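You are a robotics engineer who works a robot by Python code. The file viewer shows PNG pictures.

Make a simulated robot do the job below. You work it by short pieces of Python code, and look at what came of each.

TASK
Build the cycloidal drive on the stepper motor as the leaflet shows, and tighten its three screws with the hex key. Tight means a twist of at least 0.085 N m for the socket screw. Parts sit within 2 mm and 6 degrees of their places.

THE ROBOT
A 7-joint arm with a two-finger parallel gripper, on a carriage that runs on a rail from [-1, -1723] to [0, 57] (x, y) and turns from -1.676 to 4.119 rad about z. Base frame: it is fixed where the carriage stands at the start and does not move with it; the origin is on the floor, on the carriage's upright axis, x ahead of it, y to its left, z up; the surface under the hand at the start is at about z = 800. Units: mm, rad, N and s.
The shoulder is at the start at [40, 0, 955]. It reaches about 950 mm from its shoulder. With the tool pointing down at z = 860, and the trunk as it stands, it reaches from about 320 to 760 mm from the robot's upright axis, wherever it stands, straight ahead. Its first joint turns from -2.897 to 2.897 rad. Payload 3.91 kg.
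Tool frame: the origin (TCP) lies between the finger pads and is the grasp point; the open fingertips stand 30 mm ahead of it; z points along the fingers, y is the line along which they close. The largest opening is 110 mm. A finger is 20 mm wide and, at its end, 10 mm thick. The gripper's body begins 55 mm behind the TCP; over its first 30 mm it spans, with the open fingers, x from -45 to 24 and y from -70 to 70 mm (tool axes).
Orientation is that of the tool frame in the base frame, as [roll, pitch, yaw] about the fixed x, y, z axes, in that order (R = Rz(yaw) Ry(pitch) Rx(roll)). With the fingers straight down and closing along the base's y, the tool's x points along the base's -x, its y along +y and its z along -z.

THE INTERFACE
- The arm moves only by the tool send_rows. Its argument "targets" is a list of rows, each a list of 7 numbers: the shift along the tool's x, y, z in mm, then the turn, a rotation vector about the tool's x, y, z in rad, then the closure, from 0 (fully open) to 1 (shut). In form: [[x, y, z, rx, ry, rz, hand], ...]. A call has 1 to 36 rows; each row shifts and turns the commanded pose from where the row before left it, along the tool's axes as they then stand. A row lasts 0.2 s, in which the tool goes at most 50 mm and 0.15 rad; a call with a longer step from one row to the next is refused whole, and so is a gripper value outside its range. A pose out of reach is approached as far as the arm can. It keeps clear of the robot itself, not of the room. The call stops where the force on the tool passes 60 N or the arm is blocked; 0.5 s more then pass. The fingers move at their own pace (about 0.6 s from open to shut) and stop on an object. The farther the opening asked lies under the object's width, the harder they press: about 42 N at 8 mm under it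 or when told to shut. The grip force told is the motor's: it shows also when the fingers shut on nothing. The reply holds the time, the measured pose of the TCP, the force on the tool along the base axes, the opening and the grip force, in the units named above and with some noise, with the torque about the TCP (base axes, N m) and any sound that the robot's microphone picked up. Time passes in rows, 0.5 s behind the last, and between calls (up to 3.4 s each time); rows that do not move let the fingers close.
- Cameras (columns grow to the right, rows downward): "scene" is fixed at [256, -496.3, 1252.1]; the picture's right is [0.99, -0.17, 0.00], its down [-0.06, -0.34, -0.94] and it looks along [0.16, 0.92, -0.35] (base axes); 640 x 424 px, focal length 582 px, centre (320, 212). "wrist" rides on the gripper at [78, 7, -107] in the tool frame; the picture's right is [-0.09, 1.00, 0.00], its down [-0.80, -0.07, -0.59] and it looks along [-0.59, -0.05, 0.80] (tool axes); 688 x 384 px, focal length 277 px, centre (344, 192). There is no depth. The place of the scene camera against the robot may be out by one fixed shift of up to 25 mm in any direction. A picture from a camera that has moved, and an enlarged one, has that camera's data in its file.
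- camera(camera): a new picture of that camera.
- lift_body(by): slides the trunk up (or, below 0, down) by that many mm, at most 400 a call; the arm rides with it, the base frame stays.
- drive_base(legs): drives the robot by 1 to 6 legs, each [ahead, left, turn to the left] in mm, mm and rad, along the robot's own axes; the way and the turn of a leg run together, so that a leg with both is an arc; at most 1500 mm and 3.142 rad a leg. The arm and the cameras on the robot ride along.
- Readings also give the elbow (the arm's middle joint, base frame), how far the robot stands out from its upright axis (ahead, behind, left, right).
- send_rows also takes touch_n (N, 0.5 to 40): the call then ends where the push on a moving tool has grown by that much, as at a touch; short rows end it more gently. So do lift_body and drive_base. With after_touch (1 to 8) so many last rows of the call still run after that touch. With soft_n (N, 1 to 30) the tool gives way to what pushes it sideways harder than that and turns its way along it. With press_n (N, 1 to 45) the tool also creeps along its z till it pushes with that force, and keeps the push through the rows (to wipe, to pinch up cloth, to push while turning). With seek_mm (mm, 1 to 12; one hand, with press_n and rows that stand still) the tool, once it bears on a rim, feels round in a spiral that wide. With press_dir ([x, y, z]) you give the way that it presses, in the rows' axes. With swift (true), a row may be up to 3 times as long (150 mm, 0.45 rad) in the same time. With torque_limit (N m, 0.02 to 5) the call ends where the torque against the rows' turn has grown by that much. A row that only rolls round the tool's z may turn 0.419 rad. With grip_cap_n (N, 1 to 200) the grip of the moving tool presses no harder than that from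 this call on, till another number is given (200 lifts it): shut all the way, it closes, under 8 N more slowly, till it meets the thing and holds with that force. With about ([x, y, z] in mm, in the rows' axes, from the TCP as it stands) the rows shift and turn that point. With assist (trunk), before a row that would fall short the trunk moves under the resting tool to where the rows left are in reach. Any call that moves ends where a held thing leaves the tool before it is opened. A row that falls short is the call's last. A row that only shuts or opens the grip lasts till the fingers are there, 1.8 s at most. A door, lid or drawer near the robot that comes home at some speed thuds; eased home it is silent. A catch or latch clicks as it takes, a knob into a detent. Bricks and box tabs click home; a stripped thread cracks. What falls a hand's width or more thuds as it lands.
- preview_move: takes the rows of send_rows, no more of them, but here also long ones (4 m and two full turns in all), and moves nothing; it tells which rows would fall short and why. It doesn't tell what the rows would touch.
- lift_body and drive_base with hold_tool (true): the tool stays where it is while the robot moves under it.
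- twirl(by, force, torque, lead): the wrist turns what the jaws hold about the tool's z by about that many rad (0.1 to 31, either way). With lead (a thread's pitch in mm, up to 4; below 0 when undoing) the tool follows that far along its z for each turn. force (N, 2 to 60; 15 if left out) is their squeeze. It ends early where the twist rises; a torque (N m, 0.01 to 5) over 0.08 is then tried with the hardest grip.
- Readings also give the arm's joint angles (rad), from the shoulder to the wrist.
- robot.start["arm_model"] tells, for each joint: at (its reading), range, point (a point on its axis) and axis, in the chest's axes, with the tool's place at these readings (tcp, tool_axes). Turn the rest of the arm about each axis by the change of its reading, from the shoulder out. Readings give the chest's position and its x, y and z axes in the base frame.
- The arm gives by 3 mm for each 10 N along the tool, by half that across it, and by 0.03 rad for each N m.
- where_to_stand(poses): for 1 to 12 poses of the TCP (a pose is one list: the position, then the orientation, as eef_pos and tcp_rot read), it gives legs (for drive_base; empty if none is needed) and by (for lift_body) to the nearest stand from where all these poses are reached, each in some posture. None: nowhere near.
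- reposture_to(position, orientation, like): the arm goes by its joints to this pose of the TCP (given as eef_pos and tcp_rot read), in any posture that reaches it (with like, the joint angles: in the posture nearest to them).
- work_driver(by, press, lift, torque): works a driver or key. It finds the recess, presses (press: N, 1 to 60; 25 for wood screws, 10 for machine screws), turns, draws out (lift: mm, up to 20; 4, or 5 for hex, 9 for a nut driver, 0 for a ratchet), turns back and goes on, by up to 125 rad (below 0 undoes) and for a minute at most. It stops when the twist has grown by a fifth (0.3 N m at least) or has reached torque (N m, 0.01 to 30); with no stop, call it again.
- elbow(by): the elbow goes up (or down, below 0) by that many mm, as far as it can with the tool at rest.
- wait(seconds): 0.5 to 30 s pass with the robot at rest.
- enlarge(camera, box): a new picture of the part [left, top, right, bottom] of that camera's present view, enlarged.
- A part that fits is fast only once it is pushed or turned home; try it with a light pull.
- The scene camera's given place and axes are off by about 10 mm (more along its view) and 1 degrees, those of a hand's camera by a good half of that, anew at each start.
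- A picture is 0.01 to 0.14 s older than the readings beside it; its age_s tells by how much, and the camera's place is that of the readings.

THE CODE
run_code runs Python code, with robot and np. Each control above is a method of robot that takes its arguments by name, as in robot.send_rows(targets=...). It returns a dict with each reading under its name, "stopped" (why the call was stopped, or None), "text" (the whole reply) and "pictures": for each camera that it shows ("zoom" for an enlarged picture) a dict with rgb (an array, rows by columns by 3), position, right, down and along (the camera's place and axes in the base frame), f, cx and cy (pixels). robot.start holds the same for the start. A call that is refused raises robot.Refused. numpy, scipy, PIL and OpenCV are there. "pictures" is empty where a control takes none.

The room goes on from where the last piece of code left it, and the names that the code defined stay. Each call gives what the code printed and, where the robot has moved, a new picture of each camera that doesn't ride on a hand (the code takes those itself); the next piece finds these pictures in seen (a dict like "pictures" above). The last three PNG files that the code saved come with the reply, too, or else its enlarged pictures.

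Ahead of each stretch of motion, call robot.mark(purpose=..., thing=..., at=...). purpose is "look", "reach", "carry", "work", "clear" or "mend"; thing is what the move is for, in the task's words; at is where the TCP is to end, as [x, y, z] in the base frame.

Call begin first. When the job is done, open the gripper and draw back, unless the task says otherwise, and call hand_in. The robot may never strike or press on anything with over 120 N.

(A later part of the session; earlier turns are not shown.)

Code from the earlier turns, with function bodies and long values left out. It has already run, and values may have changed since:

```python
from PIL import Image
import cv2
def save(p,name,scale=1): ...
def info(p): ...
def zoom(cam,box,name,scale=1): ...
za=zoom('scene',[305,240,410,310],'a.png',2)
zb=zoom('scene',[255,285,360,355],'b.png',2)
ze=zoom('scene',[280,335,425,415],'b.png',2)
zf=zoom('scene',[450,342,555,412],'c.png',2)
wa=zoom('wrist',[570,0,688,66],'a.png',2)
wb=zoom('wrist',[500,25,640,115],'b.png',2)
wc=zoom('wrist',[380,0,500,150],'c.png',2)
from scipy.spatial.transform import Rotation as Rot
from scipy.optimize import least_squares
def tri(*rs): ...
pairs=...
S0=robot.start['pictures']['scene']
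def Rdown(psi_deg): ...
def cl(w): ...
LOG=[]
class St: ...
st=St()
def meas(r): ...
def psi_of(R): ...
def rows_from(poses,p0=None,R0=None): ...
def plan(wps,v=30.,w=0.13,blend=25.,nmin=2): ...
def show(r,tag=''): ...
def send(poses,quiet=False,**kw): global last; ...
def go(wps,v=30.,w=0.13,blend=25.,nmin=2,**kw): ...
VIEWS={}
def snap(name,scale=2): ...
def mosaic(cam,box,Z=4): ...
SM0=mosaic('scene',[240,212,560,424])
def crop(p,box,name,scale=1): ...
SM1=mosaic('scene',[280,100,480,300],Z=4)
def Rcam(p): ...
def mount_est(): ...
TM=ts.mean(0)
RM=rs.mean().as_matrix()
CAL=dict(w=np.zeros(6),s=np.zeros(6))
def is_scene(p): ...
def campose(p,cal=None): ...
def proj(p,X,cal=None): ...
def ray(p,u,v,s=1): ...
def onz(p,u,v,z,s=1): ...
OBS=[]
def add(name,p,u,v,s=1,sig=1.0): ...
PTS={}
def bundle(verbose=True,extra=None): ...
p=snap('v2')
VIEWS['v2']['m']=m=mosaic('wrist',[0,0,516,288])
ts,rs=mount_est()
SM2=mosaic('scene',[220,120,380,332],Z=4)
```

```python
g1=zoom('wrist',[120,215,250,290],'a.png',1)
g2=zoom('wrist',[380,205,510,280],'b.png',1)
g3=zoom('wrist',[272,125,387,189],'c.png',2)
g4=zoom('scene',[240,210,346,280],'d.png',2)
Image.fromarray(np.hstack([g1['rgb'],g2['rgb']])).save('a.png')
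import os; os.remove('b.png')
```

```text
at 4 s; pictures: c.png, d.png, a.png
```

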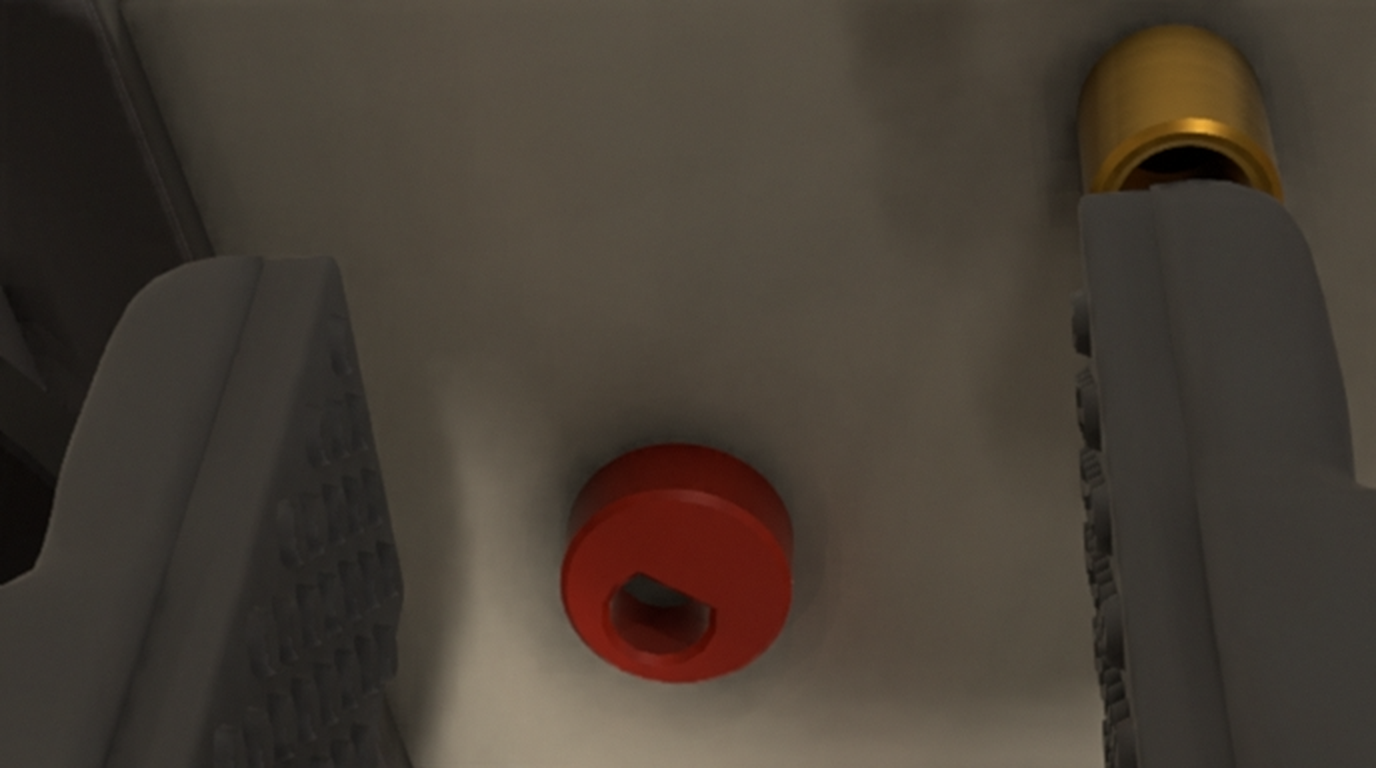

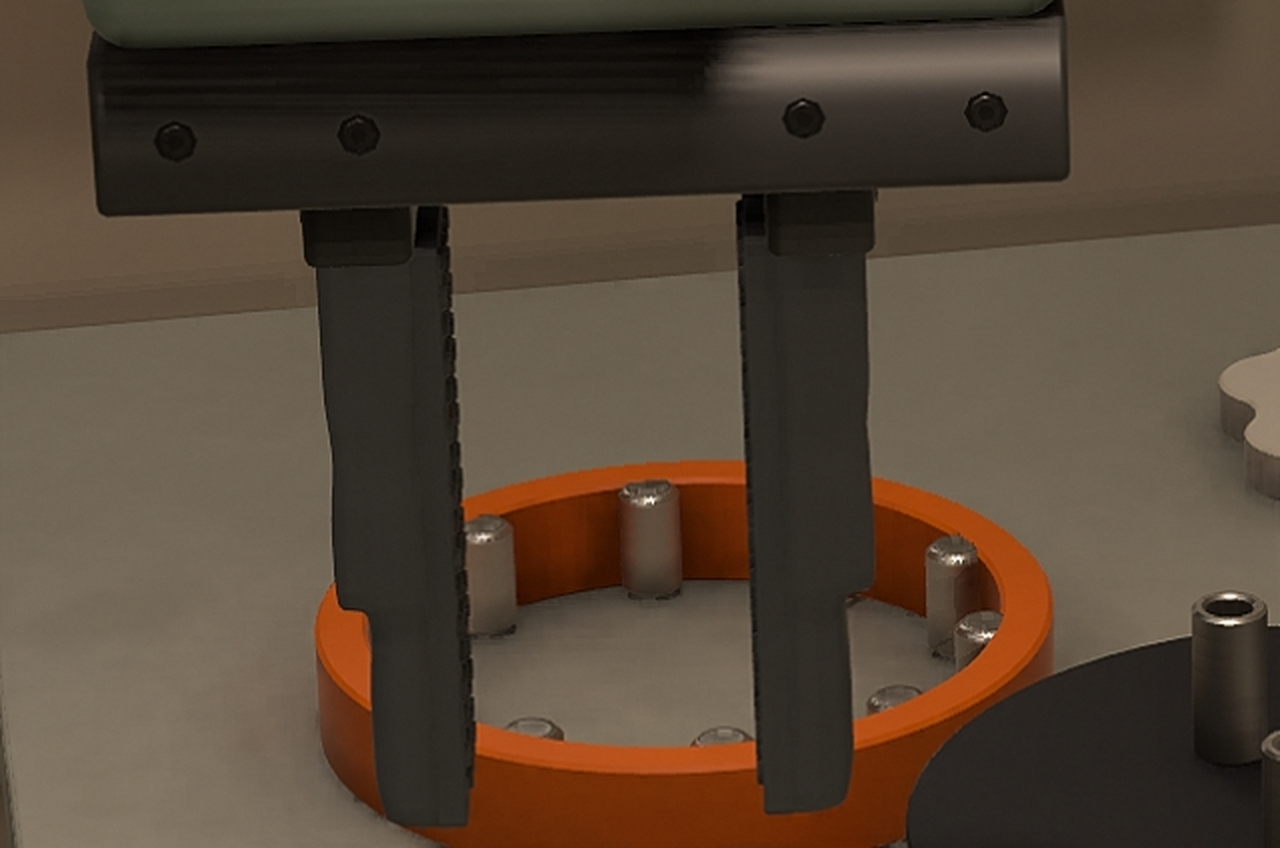

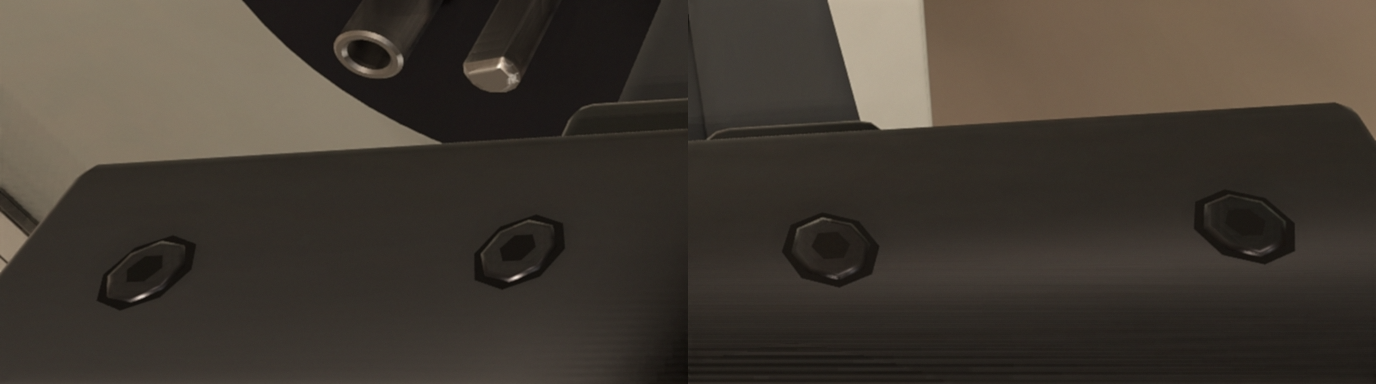

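```python
ts,rs=mount_est(); TM=np.array([77.7,7.05,-106.6]); RM=rs.mean().as_matrix()
def toolpose(p):
    R=Rcam(p)@RM.T; return np.array(p['position'],float)-R@TM,R
m=VIEWS['v2']['m']
for k,(u,v) in dict(bolt=(162,501),bolt2=(447,435),pinF_top=(278.5,785),pin_top=(159.5,902),screwA_top=(823,442),shaft_top=(257,915)).items(): add(k,m,u+600,v,1,1.0 if 'shaft' not in k else 3)
add('red_top',g3,677,589,2,1.0)
add('sleeveA_top',VIEWS['v2']['full'],220,340,2,0.6); add('screwB_top',VIEWS['v2']['full'],243,189,2,0.6)
HOBS=[] # name, pic, wristpic giving the hand pose, u, v, sigma, width
def hadd(n,p,wp,u,v,s=1,sig=1.0,w=0): HOBS.append((n,p,toolpose(wp),u/s,v/s,sig,w))
f2=VIEWS['v2']['full']; f1=VIEWS['v1']['full']
hadd('s1',g1,f2,146.5,272.5); hadd('s2',g1,f2,519.5,251.5); hadd('s3',g2,f2,143,250); hadd('s4',g2,f2,557,227)
for n,(u,v) in dict(s4=(176,141),s3=(359,134),s2=(803,118),s1=(986,112)).items(): hadd(n,g4,f2,u,v,2,0.7)
for n,(u,v) in dict(s4=(178,205),s3=(236.5,213),s2=(388.5,235),s1=(455,244.5)).items(): hadd(n,SM1,f1,u,v,1,0.7)
hadd('tL',g3,f2,333,257,2,2,34); hadd('tR',g3,f2,1079,196,2,2,34); hadd('tLr',g3,f2,403,590,2,4,34)
hadd('tR',g4,f2,468,825,2,1.5,34); hadd('tL',g4,f2,766,814,2,1.5,34)
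hadd('tL',VIEWS['v1']['m'],f1,254,606,1,2,110.2); hadd('tR',VIEWS['v1']['m'],f1,1032,545,1,2,110.2)
HP=np.array([19.,47,26,-68,9,30,0,0,0])
def hpt(n,h,w):
    xs,y1,y2,zs,xt,zt,dw,ox,oy=h
    P=dict(s1=(xs,-y1,zs),s2=(xs,-y2,zs),s3=(xs,y2,zs),s4=(xs,y1,zs),tL=(xt,-w/2-dw,zt),tR=(xt,w/2+dw,zt),tLr=(-xt,-w/2-dw,zt))[n]
    return np.array(P)+[ox,oy,0]
def bundle(verbose=True,extra=None):
    global HP
    names=sorted({o[0] for o in OBS}); names=[n for n in names if sum(o[0]==n for o in OBS)>1]
    ob=[o for o in OBS if o[0] in names]
    for n in names:
        if n not in PTS: PTS[n]=tri(*[ray(o[1],o[2],o[3]) for o in ob if o[0]==n])[0]
    pics=[o[1] for o in ob]+[o[1] for o in HOBS]
    Rc=np.array([Rcam(p) for p in pics]); oc=np.array([p['position'] for p in pics],float)
    sc=np.array([is_scene(p) for p in pics]); idx=np.array([names.index(o[0]) for o in ob])
    uv=np.array([[(o[2]-o[1]['cx']),(o[3]-o[1]['cy'])] for o in ob]+[[(o[3]-o[1]['cx']),(o[4]-o[1]['cy'])] for o in HOBS]); ff=np.array([p['f'] for p in pics]); sg=np.array([o[4] for o in ob]+[o[5] for o in HOBS])
    def res(x):
        w,s,h=x[:6],x[6:12],x[12:21]; X=x[21:].reshape(-1,3)
        XX=np.vstack([X[idx]]+[o[2][0]+o[2][1]@hpt(o[0],h,o[6]) for o in HOBS])
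        Y=np.einsum('nji,nj->ni',Rc,XX-oc)
        Y=np.where(sc[:,None],(Y-s[:3])@Rot.from_rotvec(s[3:]).as_matrix(),(Y-w[:3])@Rot.from_rotvec(w[3:]).as_matrix())
        e=(Y[:,:2]/Y[:,2:]*ff[:,None]-uv)/sg[:,None]
        ex=extra(w,s,dict(zip(names,X))) if extra else []
        return np.r_[e.ravel(),w[:3]/5,w[3:]/0.01,s[:3]/20,s[3:]/0.02,(h[5]-30)/0.4,h[6]/0.5,h[7:9]/0.4,ex]
    x0=np.r_[CAL['w'],CAL['s'],HP,np.array([PTS[n] for n in names]).ravel()]
    sol=least_squares(res,x0,x_scale='jac',loss='soft_l1',f_scale=1.5); x=sol.x
    CAL['w'],CAL['s'],HP=x[:6].copy(),x[6:12].copy(),x[12:21].copy()
    sd=np.sqrt(np.diag(np.linalg.inv(sol.jac.T@sol.jac)))
    for i,n in enumerate(names): PTS[n]=x[21+3*i:24+3*i].copy()
    e=res(x)[:2*len(pics)].reshape(-1,2)*sg[:,None]
    print('wrist',x[:3],np.degrees(x[3:6]),'sd',sd[:3],np.degrees(sd[3:6])); print('scene',x[6:9],np.degrees(x[9:12]),'sd',sd[6:9],np.degrees(sd[9:12])); print('hand',HP,'rms px',np.sqrt((e**2).mean()))
    if verbose:
        print('hand res',np.round(np.linalg.norm(e[len(ob):],axis=1),1))
        for i,n in enumerate(names): print('%-12s'%n,PTS[n],sd[21+3*i:24+3*i],np.round(np.linalg.norm(e[:len(ob)][idx==i],axis=1),1))
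bundle()
```

```text
wrist [ 6.97  0.73 -7.07] [-0.16 -0.16 -0.11] sd [0.27 0.44 0.46] [0.05 0.06 0.04]
scene [ -3.27 -19.24 -22.77] [0.55 0.03 1.34] sd [1.03 1.05 1.26] [0.07 0.08 0.04]
hand [ 23.01  45.96  25.21 -63.91   9.51  30.07   0.73  -0.01   0.04] rms px 0.8160423884765051
hand res [0.3 0.4 0.6 0.3 0.7 0.4 0.4 0.6 0.1 0.4 0.3 0.6 2.4 0.9 1.2 0.3 0.6 0.7 2.5]
blk1         [414.86 161.72 812.74] [0.34 0.53 0.74] [0.3 0.2]
blk2         [414.75 127.61 812.63] [0.33 0.47 0.75] [0.6 0.3]
blk3         [414.67  93.77 812.48] [0.33 0.43 0.76] [1.  0.5]
bolt         [474.43 245.92 807.33] [0.39 0.51 0.63] [0.2 0.4 2.1 0.6]
bolt2        [404.64 246.3  807.07] [0.33 0.49 0.64] [2.6 0.4 0.9]
green_top    [476.55 205.15 808.22] [0.42 0.68 0.76] [0.2 1.1 2. ]
pinF_top     [427.46 274.89 890.54] [0.37 0.53 0.59] [2.  0.5 0.5]
pin_top      [464.19 296.18 890.5 ] [0.37 0.54 0.58] [0.1 0.3 0.2 0.7]
red_top      [364.72 324.96 808.35] [0.34 0.58 0.68] [1.1 0.2 0.4]
screwA_top   [323.76 262.99 815.81] [0.28 0.46 0.63] [1.4 0.7 0.2]
screwB_top   [509.99 206.61 815.81] [0.44 0.55 0.66] [0.4 0.8 2.4 0.3]
screwC_top   [459.27  63.49 814.45] [0.37 0.44 0.78] [0.3 2.8 1.1]
shaft_top    [439.61 296.48 900.15] [0.35 0.6  0.63] [0.4 0.5 1.6 4.1]
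sleeveA_top  [569.76 267.94 817.59] [0.57 0.77 0.75] [0.3 0.5 1.8 1.4]
sleeveB_top  [535.62 338.82 817.86] [0.55 0.91 0.79] [0.5 0.4 1.6]
sleeveC_top  [315.97 294.65 817.82] [0.31 0.72 0.71] [0.3 0.2]
spider_c     [600.    91.07 806.74] [0.62 0.64 0.83] [0.2 1.6 1.3]
spider_h1    [575.88  95.26 806.75] [0.57 0.62 0.82] [0.3 2.  1.3]
spider_h2    [608.53  68.12 806.59] [0.62 0.59 0.81] [0.1 1.9 0.8]
spider_h3    [615.87 110.13 806.41] [0.65 0.65 0.79] [0.7 0.2]
at 4 s; pictures: none, as the robot has not moved
```

```python
for k,v in VIEWS.items():
    p,R=toolpose(v['full']); print(k,'cam',p,'eef',v['r']['eef_pos'],'cmd',v['cmd'][0],np.degrees(Rot.from_matrix(R@v['cmd'][1].T).as_rotvec()))
for i in range(3):
    r=robot.wait(seconds=0.5); last=r; p=robot.camera(camera='wrist')['pictures']['wrist']
    q,R=toolpose(p); print(r['time'],r['eef_pos'],r['tcp_rot'],q,np.round(np.degrees(Rot.from_matrix(R@st.R.T).as_rotvec()),3),r['joint angles'],r['ft_force'])
    z=robot.enlarge(camera='wrist',box=[272,125,387,189])['pictures']['zoom']
    A=cv2.cvtColor(z['rgb'],cv2.COLOR_RGB2GRAY).astype(np.float32); B=cv2.cvtColor(g3['rgb'],cv2.COLOR_RGB2GRAY).astype(np.float32)
    print('  shift',cv2.phaseCorrelate(A[200:360,250:430].copy(),B[200:360,250:430].copy()), z['position'])
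```

```text
v0 cam [ 474.02  -54.84 1140.41] eef [474.4, -54.1, 1139.3] cmd [ 474.5  -54.3 1140. ] [ 0.06 -0.01 -0.01]
v1 cam [ 420.7   132.25 1048.45] eef [420.6, 131.0, 1050.1] cmd [ 420.  130. 1050.] [-0.32 -0.11 -0.3 ]
v2 cam [338.28 255.27 934.06] eef [338.3, 255.3, 934.2] cmd [338. 255. 935.] [ 0.22 -0.22  0.02]
4.8 [338.3, 255.4, 934.1] [-3.138, 0.004, -1.711] [338.28 255.29 933.99] [ 0.24 -0.22 -0.05] [-0.398, 0.126, 0.332, 2.105, -0.051, 0.913, -0.674] [-0.5, 0.9, -0.6]
  shift ((-0.22394020152688654, 0.47401882223270775), 1.0248003762960434) [ 320.   178.9 1040.2]
5.3 [338.4, 255.3, 934.2] [-3.138, 0.004, -1.711] [338.29 255.28 933.98] [ 0.24 -0.22 -0.06] [-0.398, 0.126, 0.332, 2.105, -0.051, 0.913, -0.672] [-0.2, 0.2, 0.0]
  shift ((-0.6065623977782479, 0.32459822880043987), 1.0349264660146502) [ 320.   178.9 1040.2]
5.8 [338.4, 255.3, 934.2] [-3.138, 0.004, -1.711] [338.29 255.28 933.98] [ 0.24 -0.22 -0.06] [-0.398, 0.126, 0.332, 2.105, -0.051, 0.913, -0.672] [0.0, -0.7, 0.0]
  shift ((-0.5903150522990188, 0.3764486347785265), 1.035088179310163) [ 320.   178.9 1040.2]
at 6 s; pictures: scene, 075_zoom.png, 078_zoom.png, 081_zoom.png
```

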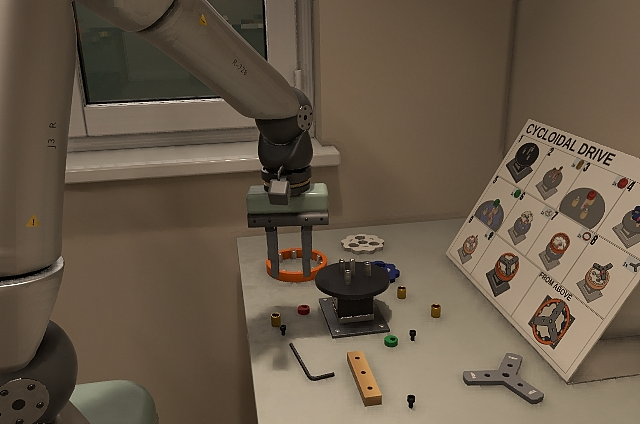

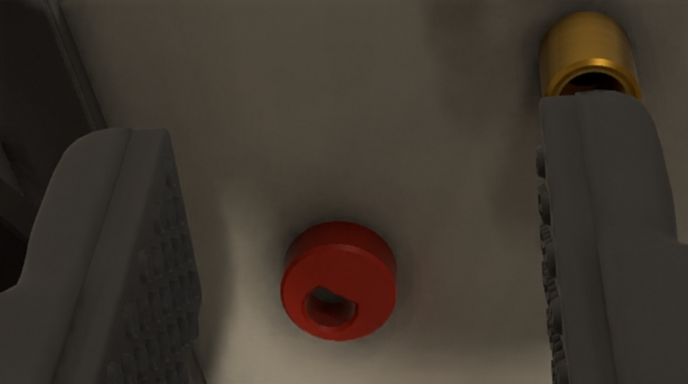

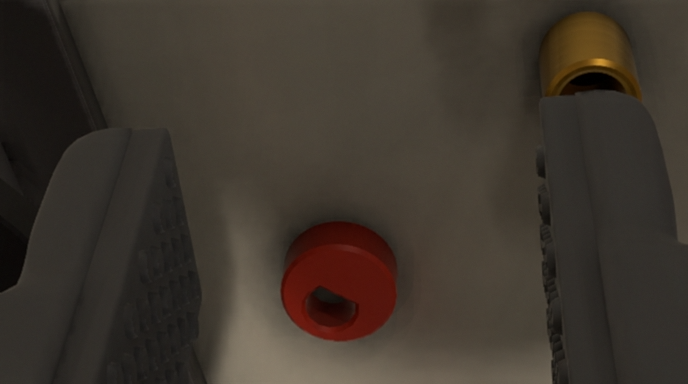

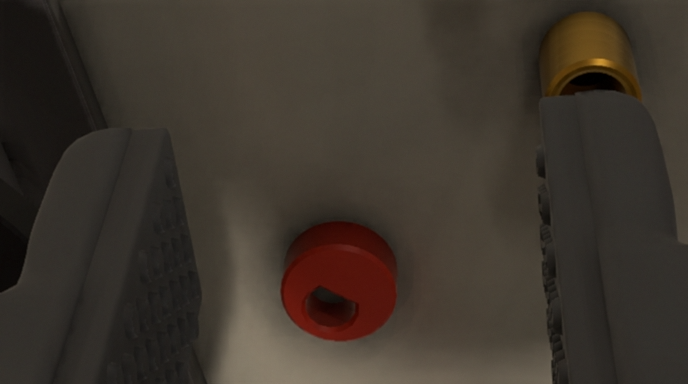

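```python
import copy
def vkey(p): return tuple(np.round(p['position'],1))
def test(alpha):
    saveO,saveH=list(OBS),list(HOBS); cw,cs=CAL['w'].copy(),CAL['s'].copy(); P0=dict(PTS)
    off={vkey(v['full']):alpha*(np.array(v['r']['eef_pos'])-toolpose(v['full'])[0]) for v in VIEWS.values()}
    tp={tuple(np.round(toolpose(v['full'])[0],1)):off[vkey(v['full'])] for v in VIEWS.values()}
    def sh(p):
        if is_scene(p): return p
        q=dict(p); q['position']=np.array(p['position'])+off[vkey(p)]; return q
    OBS[:]=[(o[0],sh(o[1]),*o[2:]) for o in saveO]
    HOBS[:]=[(o[0],sh(o[1]),(o[2][0]+tp[tuple(np.round(o[2][0],1))],o[2][1]),*o[3:]) for o in saveH]
    bundle(verbose=(alpha==1))
    OBS[:]=saveO; HOBS[:]=saveH; CAL['w'],CAL['s']=cw,cs; PTS.update(P0)
for a in (-1,-0.5,0,0.5,1): print('alpha',a); test(a)
```

```text
alpha -1
wrist [ 7.16  0.56 -6.84] [-0.06 -0.23 -0.11] sd [0.3  0.51 0.47] [0.06 0.06 0.04]
scene [ -4.22 -15.22 -20.67] [0.79 0.08 1.41] sd [1.13 1.14 1.49] [0.08 0.08 0.04]
hand [ 22.78  45.91  25.18 -63.57   9.57  30.06   0.66   0.37   0.14] rms px 1.3083015229241612
alpha -0.5
wrist [ 7.07  0.62 -6.97] [-0.11 -0.2  -0.11] sd [0.28 0.46 0.46] [0.06 0.06 0.04]
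scene [ -3.77 -17.24 -21.69] [0.67 0.06 1.37] sd [1.07 1.09 1.35] [0.07 0.08 0.04]
hand [ 22.91  45.93  25.2  -63.74   9.54  30.06   0.7    0.19   0.1 ] rms px 1.0450137567601965
alpha 0
wrist [ 6.97  0.73 -7.07] [-0.16 -0.16 -0.11] sd [0.27 0.44 0.46] [0.05 0.06 0.04]
scene [ -3.27 -19.24 -22.77] [0.55 0.03 1.34] sd [1.03 1.05 1.26] [0.07 0.08 0.04]
hand [ 23.01  45.96  25.21 -63.91   9.51  30.07   0.73  -0.01   0.04] rms px 0.816042804385179
alpha 0.5
wrist [ 6.84  0.87 -7.15] [-0.21 -0.11 -0.12] sd [0.26 0.45 0.46] [0.05 0.06 0.04]
scene [ -2.63 -21.27 -23.76] [ 0.43 -0.    1.31] sd [1.02 1.02 1.22] [0.07 0.07 0.04]
hand [ 23.09  45.98  25.22 -64.07   9.46  30.07   0.77  -0.24  -0.03] rms px 0.6632008598585974
alpha 1
wrist [ 6.65  1.05 -7.19] [-0.26 -0.05 -0.13] sd [0.26 0.5  0.46] [0.05 0.06 0.04]
scene [ -1.68 -23.45 -24.4 ] [ 0.31 -0.06  1.27] sd [1.03 1.01 1.24] [0.07 0.08 0.04]
hand [ 23.22  45.98  25.22 -64.25   9.42  30.06   0.8   -0.54  -0.12] rms px 0.6331485292976718
hand res [0.3 0.4 0.2 0.3 0.7 0.7 0.6 0.3 0.9 0.6 0.5 0.4 1.5 0.8 2.6 0.4 0.9 1.1 1.2]
blk1         [415.5  161.63 812.98] [0.35 0.56 0.75] [0.3 0.2]
blk2         [415.41 127.28 813.11] [0.34 0.49 0.75] [0.5 0.2]
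blk3         [415.35  93.27 813.17] [0.34 0.45 0.75] [0.7 0.4]
bolt         [475.41 247.21 806.51] [0.4  0.56 0.64] [0.3 0.1 1.6 0.6]
bolt2        [405.26 247.43 806.25] [0.33 0.53 0.64] [2.2 0.2 0.7]
green_top    [477.56 206.04 807.78] [0.42 0.63 0.72] [0.1 0.4 1.2]
pinF_top     [428.1  276.   890.26] [0.39 0.58 0.6 ] [2.7 0.7 0.3]
pin_top      [464.99 297.34 890.14] [0.38 0.59 0.59] [0.7 0.3 1.6 0.2]
red_top      [365.1  327.01 806.86] [0.35 0.63 0.7 ] [0.5 0.1 0.3]
screwA_top   [323.89 264.06 815.02] [0.28 0.5  0.64] [0.6 0.1 0.3]
screwB_top   [511.1  207.72 815.3 ] [0.46 0.59 0.67] [0.5 0.6 0.8 0.6]
screwC_top   [460.14  63.05 815.26] [0.39 0.43 0.78] [0.4 0.6 1. ]
shaft_top    [440.33 297.47 899.85] [0.35 0.63 0.64] [0.4 0.1 1.3 3. ]
sleeveA_top  [571.07 269.5  816.84] [0.59 0.83 0.77] [0.6 1.  0.7 1.5]
sleeveB_top  [536.91 341.14 816.48] [0.56 0.98 0.83] [0.2 0.5 1.2]
sleeveC_top  [316.01 295.85 816.93] [0.32 0.78 0.73] [0.8 0.4]
spider_c     [601.29  91.14 807.24] [0.64 0.6  0.79] [0.3 0.7 0.5]
spider_h1    [577.09  95.26 807.27] [0.59 0.58 0.79] [0.4 1.1 0.5]
spider_h2    [609.81  68.02 807.28] [0.65 0.57 0.8 ] [0.2 0.8 0.2]
spider_h3    [617.08 110.   807.04] [0.67 0.66 0.79] [0.1 0. ]
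at 6 s; pictures: none, as the robot has not moved
```

```python
# apply the correction to all stored wrist pictures
off={vkey(v['full']):(np.array(v['r']['eef_pos'])-toolpose(v['full'])[0]) for v in VIEWS.values()}
tp={tuple(np.round(toolpose(v['full'])[0],1)):off[vkey(v['full'])] for v in VIEWS.values()}
HOBS[:]=[(o[0],o[1],(o[2][0]+tp[tuple(np.round(o[2][0],1))],o[2][1]),*o[3:]) for o in HOBS]
allp={id(p):p for p in [o[1] for o in OBS]+[o[1] for o in HOBS]+[v[k] for v in VIEWS.values() for k in ('full','m')]+[wa,wb,wc,g1,g2,g3]}
for p in allp.values():
    if not is_scene(p): p['raw']=np.array(p['position']); p['position']=np.array(p['position'])+off[vkey(p)]
bundle(False)
def fixp(p):
    p=dict(p)
    if not is_scene(p):
        p['raw']=np.array(p['position']); p['position']=np.array(p['position'])+np.array(last['eef_pos'])-toolpose(p)[0]
    return p
def zoom(cam,box,name=None,scale=1):
    z=fixp(robot.enlarge(camera=cam,box=[float(b) for b in box])['pictures']['zoom'])
    if name: save(z,name,scale)
    return z
def snap(name,scale=2,sv=True):
    p=fixp(robot.camera(camera='wrist')['pictures']['wrist']); VIEWS[name]=dict(full=p,r=last,cmd=(st.p.copy(),st.R.copy()))
    if sv: save(p,'w.png',scale)
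    return p
def zoomat(cam,X,Z=6,name=None,scale=2):
    W,H=(688,384) if cam=='wrist' else (640,424)
    p=fixp(robot.camera(camera='wrist')['pictures']['wrist']) if cam=='wrist' else S0
    u,v=proj(p,X); w,h=W/Z,H/Z
    l=float(np.clip(u-w/2,0,W-w)); t=float(np.clip(v-h/2,0,H-h))
    return zoom(cam,[l,t,l+w,t+h],name,scale)
def samp(p,X):
    uv=(proj(p,X)-0.5).astype(np.float32)
    return cv2.remap(p['rgb'],uv[...,0],uv[...,1],cv2.INTER_CUBIC)
def rect(p,c,half=20,res=20,gain=1.0,grid=0,circles=(),name=None):
    n=int(2*half*res); g=(np.arange(n)+0.5)/res-half
    X=np.stack([c[0]+g[None,:]+0*g[:,None],c[1]-g[:,None]+0*g[None,:],np.full((n,n),c[2])],-1)
    im=samp(p,X)
    if gain!=1: im=(255*(im/255.)**(1/gain)).astype(np.uint8)
    im=np.ascontiguousarray(im)
    if grid:
        for t in np.arange(-(half//grid)*grid,half+1e-6,grid):
            k=int(round((t+half)*res))
            cv2.line(im,(k,0),(k,8),(255,255,0),1); cv2.line(im,(0,k),(8,k),(255,255,0),1)
    for (x,y,r_) in circles:
        for a in np.radians(np.arange(0,360,10)):
            cv2.circle(im,(int(round((x+r_*np.cos(a)-c[0]+half)*res-0.5)),int(round((c[1]-y-r_*np.sin(a)+half)*res-0.5))),1,(0,255,255),-1)
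    if name: Image.fromarray(im).save(name)
    return im
def tile(ims,name,cols=None):
    cols=cols or len(ims); h=max(i.shape[0] for i in ims); w=max(i.shape[1] for i in ims)
    rows=int(np.ceil(len(ims)/cols)); out=np.zeros((rows*h,cols*w,3),np.uint8)
    for k,i in enumerate(ims): out[(k//cols)*h:(k//cols)*h+i.shape[0],(k%cols)*w:(k%cols)*w+i.shape[1]]=i
    Image.fromarray(out).save(name)
mz=zoomat('wrist',[445,292,885],Z=5)
tile([rect(mz,[440.3,297.5,890.2],35,10,1.4),rect(za,[440.3,297.5,890.2],35,10,1.4)],'a.png')
sh=PTS['shaft_top']
tile([rect(q,sh,8,25,1.3) for q in (wa,VIEWS['v1']['m'],mz,za)],'b.png',2)
tile([rect(g3,PTS['red_top'],14,18,1.5),rect(zb,PTS['red_top'],14,18,1.5),rect(VIEWS['v2']['m'],PTS['green_top'],14,18,1.5),rect(wb,PTS['green_top'],14,18,1.5)],'c.png',2)
```

```text
wrist [ 6.65  1.05 -7.19] [-0.26 -0.05 -0.13] sd [0.26 0.5  0.46] [0.05 0.06 0.04]
scene [ -1.68 -23.45 -24.4 ] [ 0.31 -0.06  1.27] sd [1.03 1.01 1.24] [0.07 0.08 0.04]
hand [ 23.22  45.98  25.22 -64.25   9.42  30.06   0.8   -0.54  -0.12] rms px 0.6331476837208385
at 6 s; pictures: a.png, b.png, c.png
```

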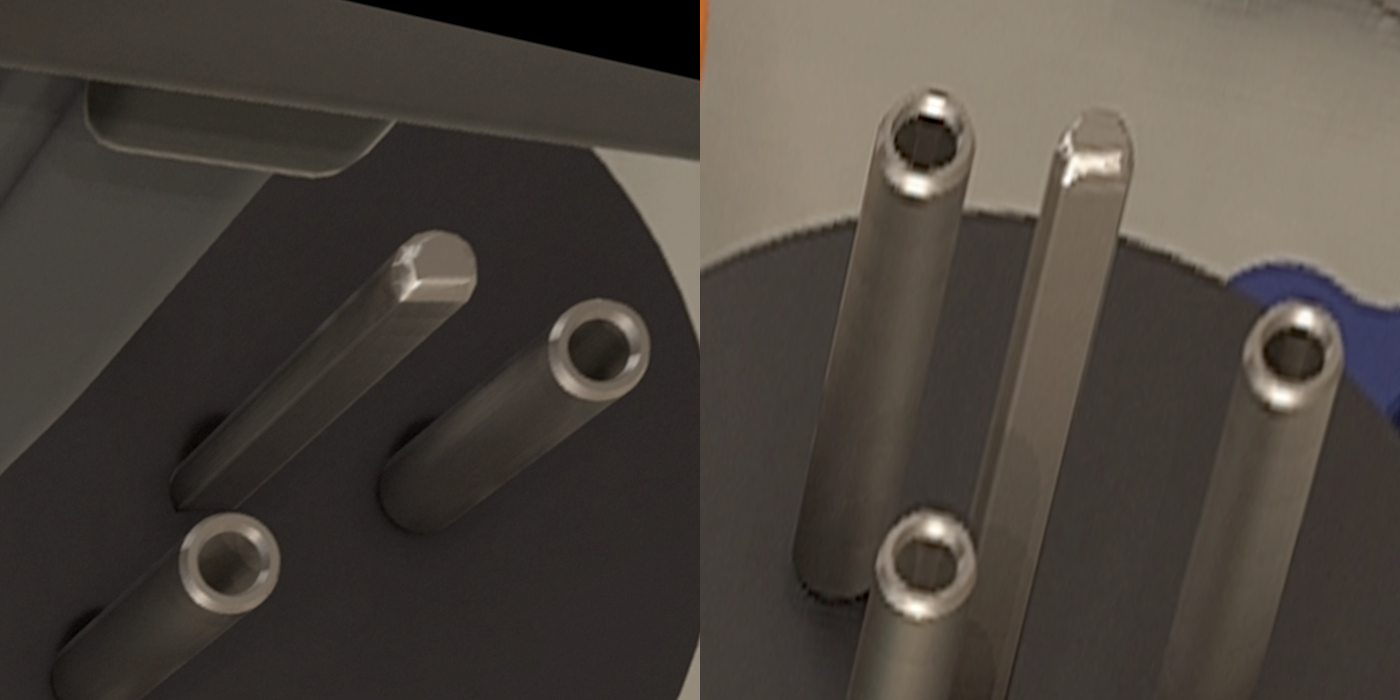

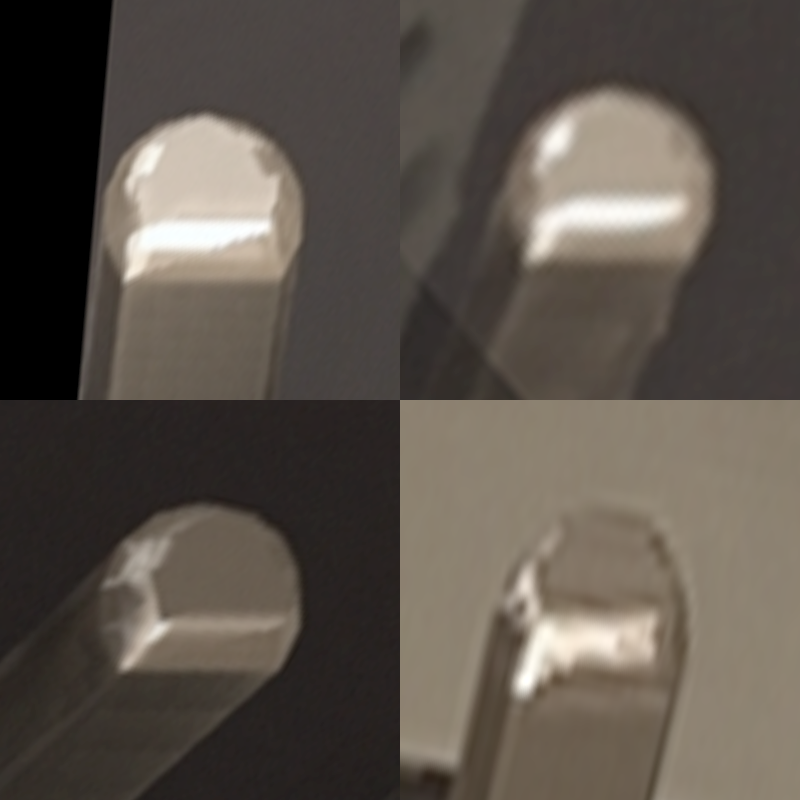

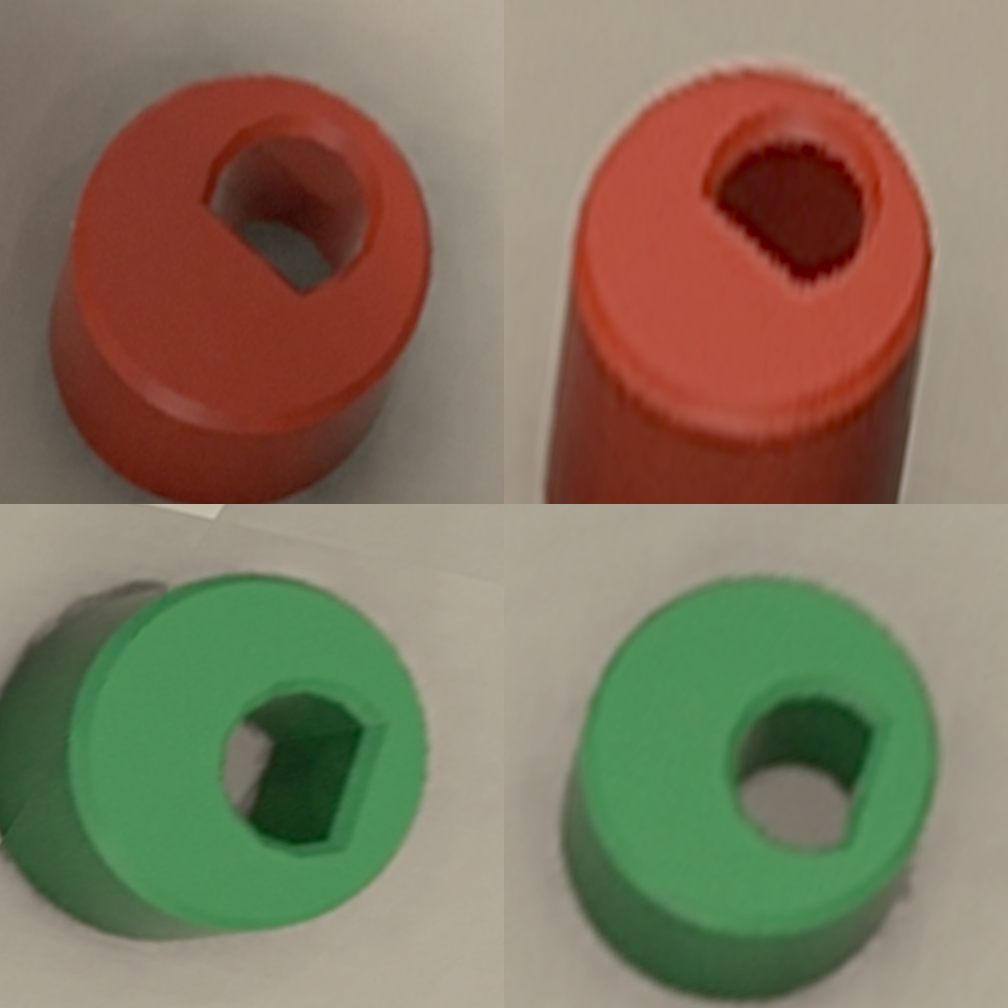

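```python
robot.mark(purpose='reach',thing='brass sleeve',at=[316,295.7,837])
r=go([([316,295.7,875],Rdown(90),cl(30)),([316,295.7,837],Rdown(90),cl(30))],v=22,blend=15)
p=snap('v3'); print(toolpose(dict(p,position=p['raw']))[0])
v3a=zoomat('wrist',[316,295.7,812],5,'a.png'); v3s=zoomat('scene',[316,295.7,820],6,'b.png')
VIEWS['v3']['m']=mosaic('wrist',[0,0,516,288]); VIEWS['v3']['m']=fixp(VIEWS['v3']['m'])
```

```text
t 7.7 pos [316.2 296.1 837. ] cmd [316.  295.7 837. ] psi 89.76 rerr(deg) [ 0.23 -0.15 -0.24] F [-0.4, -0.4, 1.1] M [-0.02, 0.03, -0.01] w 29.8 gf 0.0 stop None
[315.06 296.39 837.56]
at 8 s; pictures: scene, w.png, a.png, b.png
```

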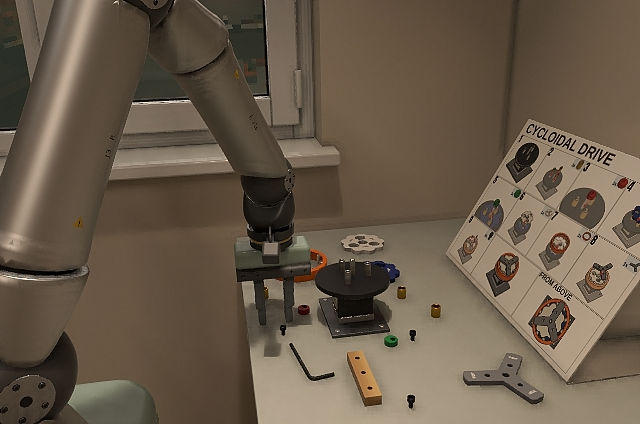

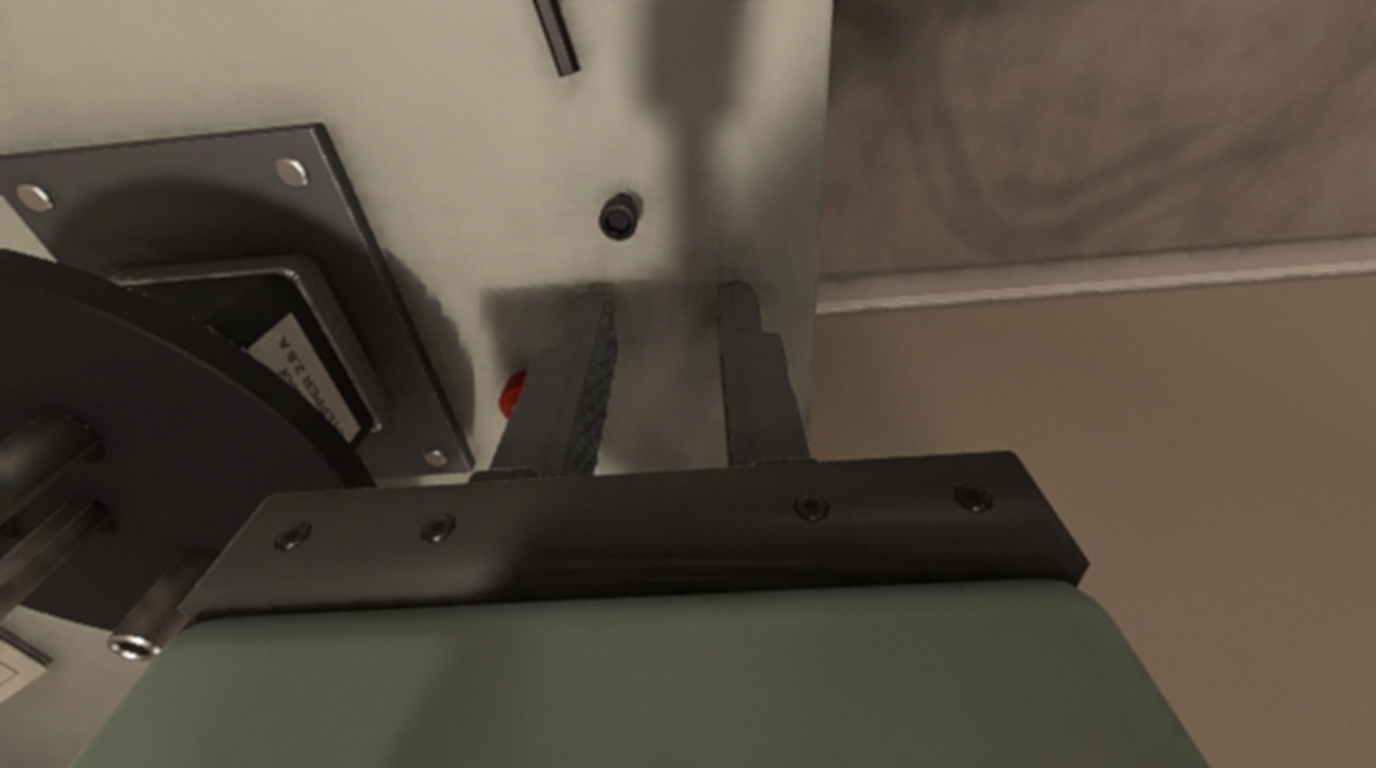

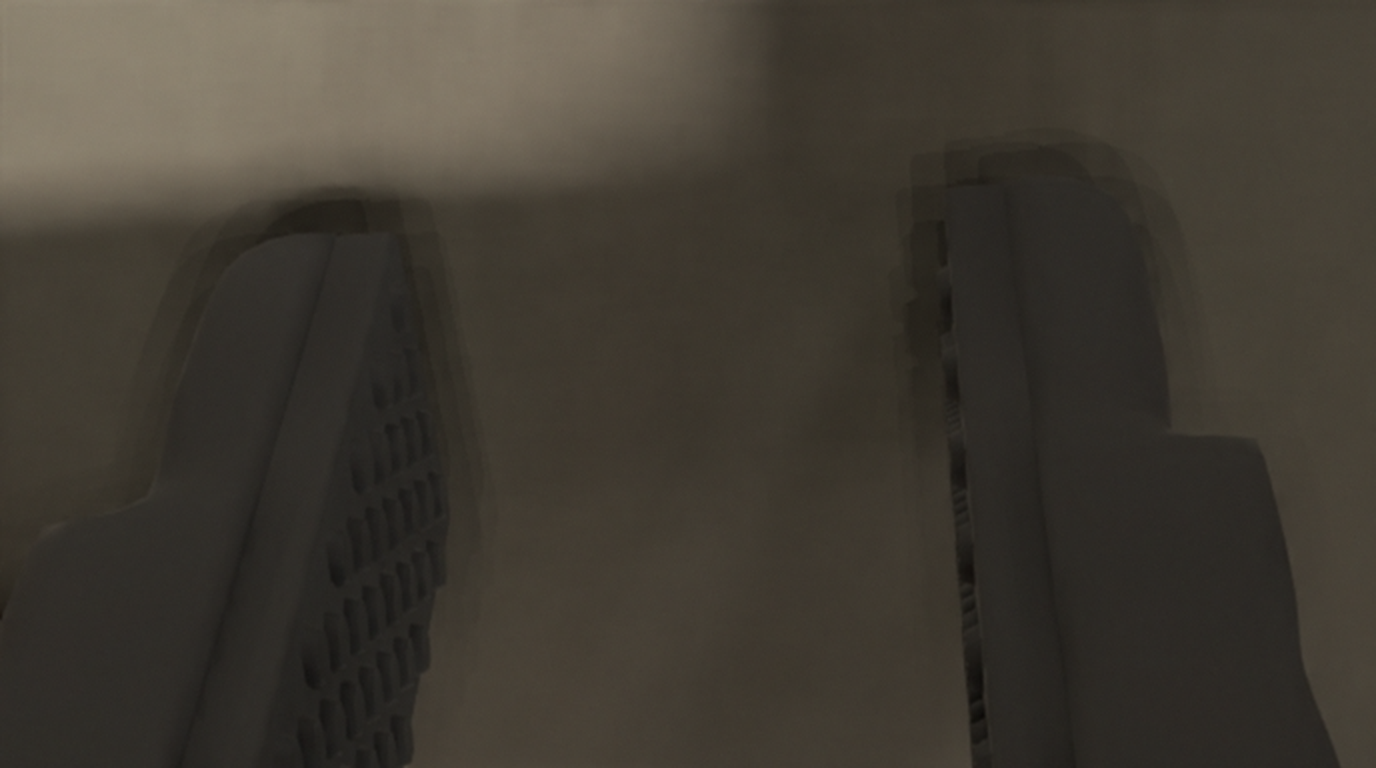

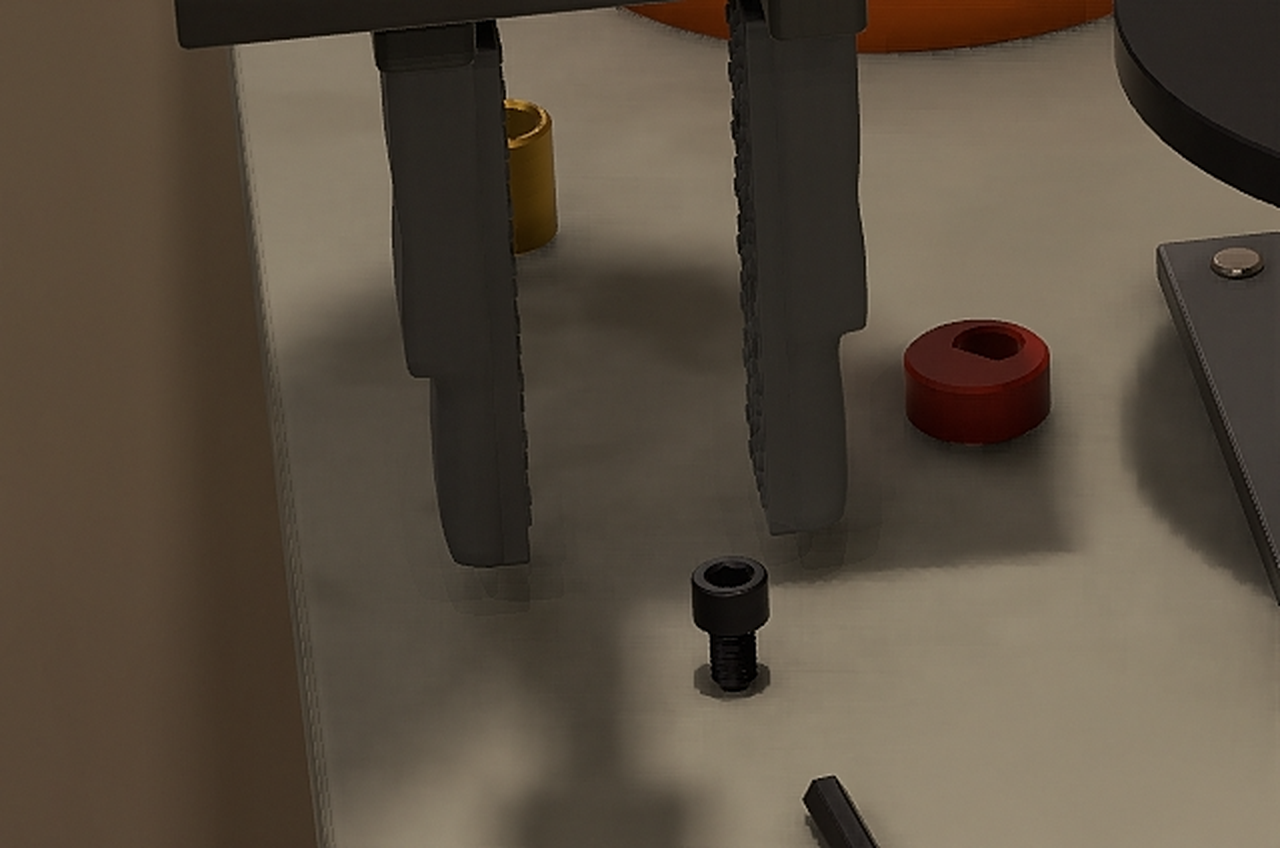

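```python
print(LOG[-1]['text'])
print(onz(v3s,503,122,817,2), onz(v3s,556,228,801,2))
SM3=mosaic('scene',[240,212,560,424])
tile([SM0['rgb'][:, :900],SM3['rgb'][:, :900]],'a.png')
```

```text
time: 7.7
eef_pos: [316.2, 296.1, 837.0]
tcp_rot: [-3.139, 0.004, -1.575]
ft_force: [-0.4, -0.4, 1.1]
moment: [-0.02, 0.03, -0.01]
width: 29.8
grasp_force: 0.0
joint angles: [-0.51, 0.335, 0.354, 2.169, -0.187, 0.661, -0.574]
elbow: [171.5, 89.8, 1301.1]
joints allow a turn about the tool's z of: [4.538, -3.316]
trunk travel left (down, up): [-400.0, 190.0]
robot x, y, heading: [1.1, -2.7, 0.0]
stands out: [373.0, 209.0, 355.0, 1933.0]
chest position: [-0.2, -0.1, 955.3]
chest axes: [[1.0, 0.0, -0.0001], [0.0, 1.0, 0.0], [0.0001, 0.0, 1.0]]
[306.21 390.57 817.  ] [312.67 387.04 801.  ]
at 8 s; pictures: a.png
```

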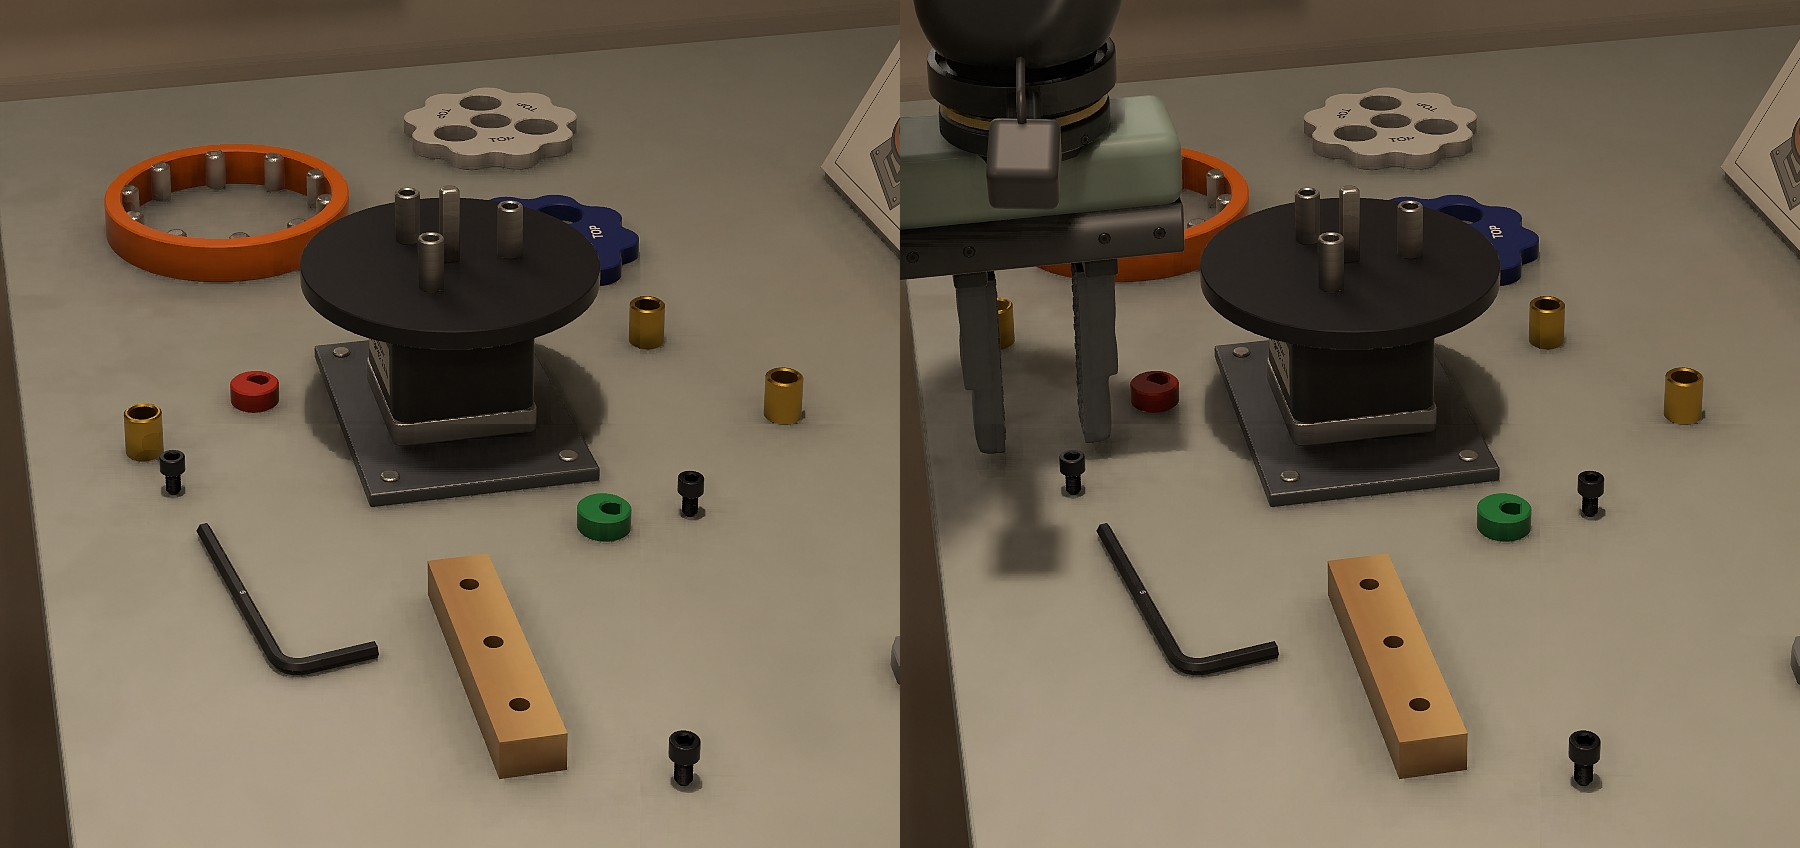

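```python
robot.mark(purpose='mend',thing='brass sleeve',at=[306,389,837])
r=go([([315,300,868],Rdown(90),cl(30)),([306.3,389,866],Rdown(90),cl(30))],v=28,blend=18)
p=snap('v4'); print(toolpose(dict(p,position=p['raw']))[0])
v4a=zoomat('wrist',[306,390,815],6); v4s=zoomat('scene',[306,390,830],6,'b.png')
VIEWS['v4']['m']=fixp(mosaic('wrist',[0,0,516,288]))
tile([rect(v4a,[306,390,817],15,20,1.4,grid=5),rect(v4s,[306,390,817],15,20,1.4,grid=5)],'a.png')
```

```text
t 9.4 pos [305.5 389.  866. ] cmd [306.3 389.  866. ] psi 89.76 rerr(deg) [ 0.11 -0.15 -0.24] F [-0.5, -0.2, 0.8] M [-0.01, 0.01, -0.04] w 29.8 gf 0.1 stop None
[305.91 389.99 867.98]
at 9 s; pictures: scene, w.png, b.png, a.png
```

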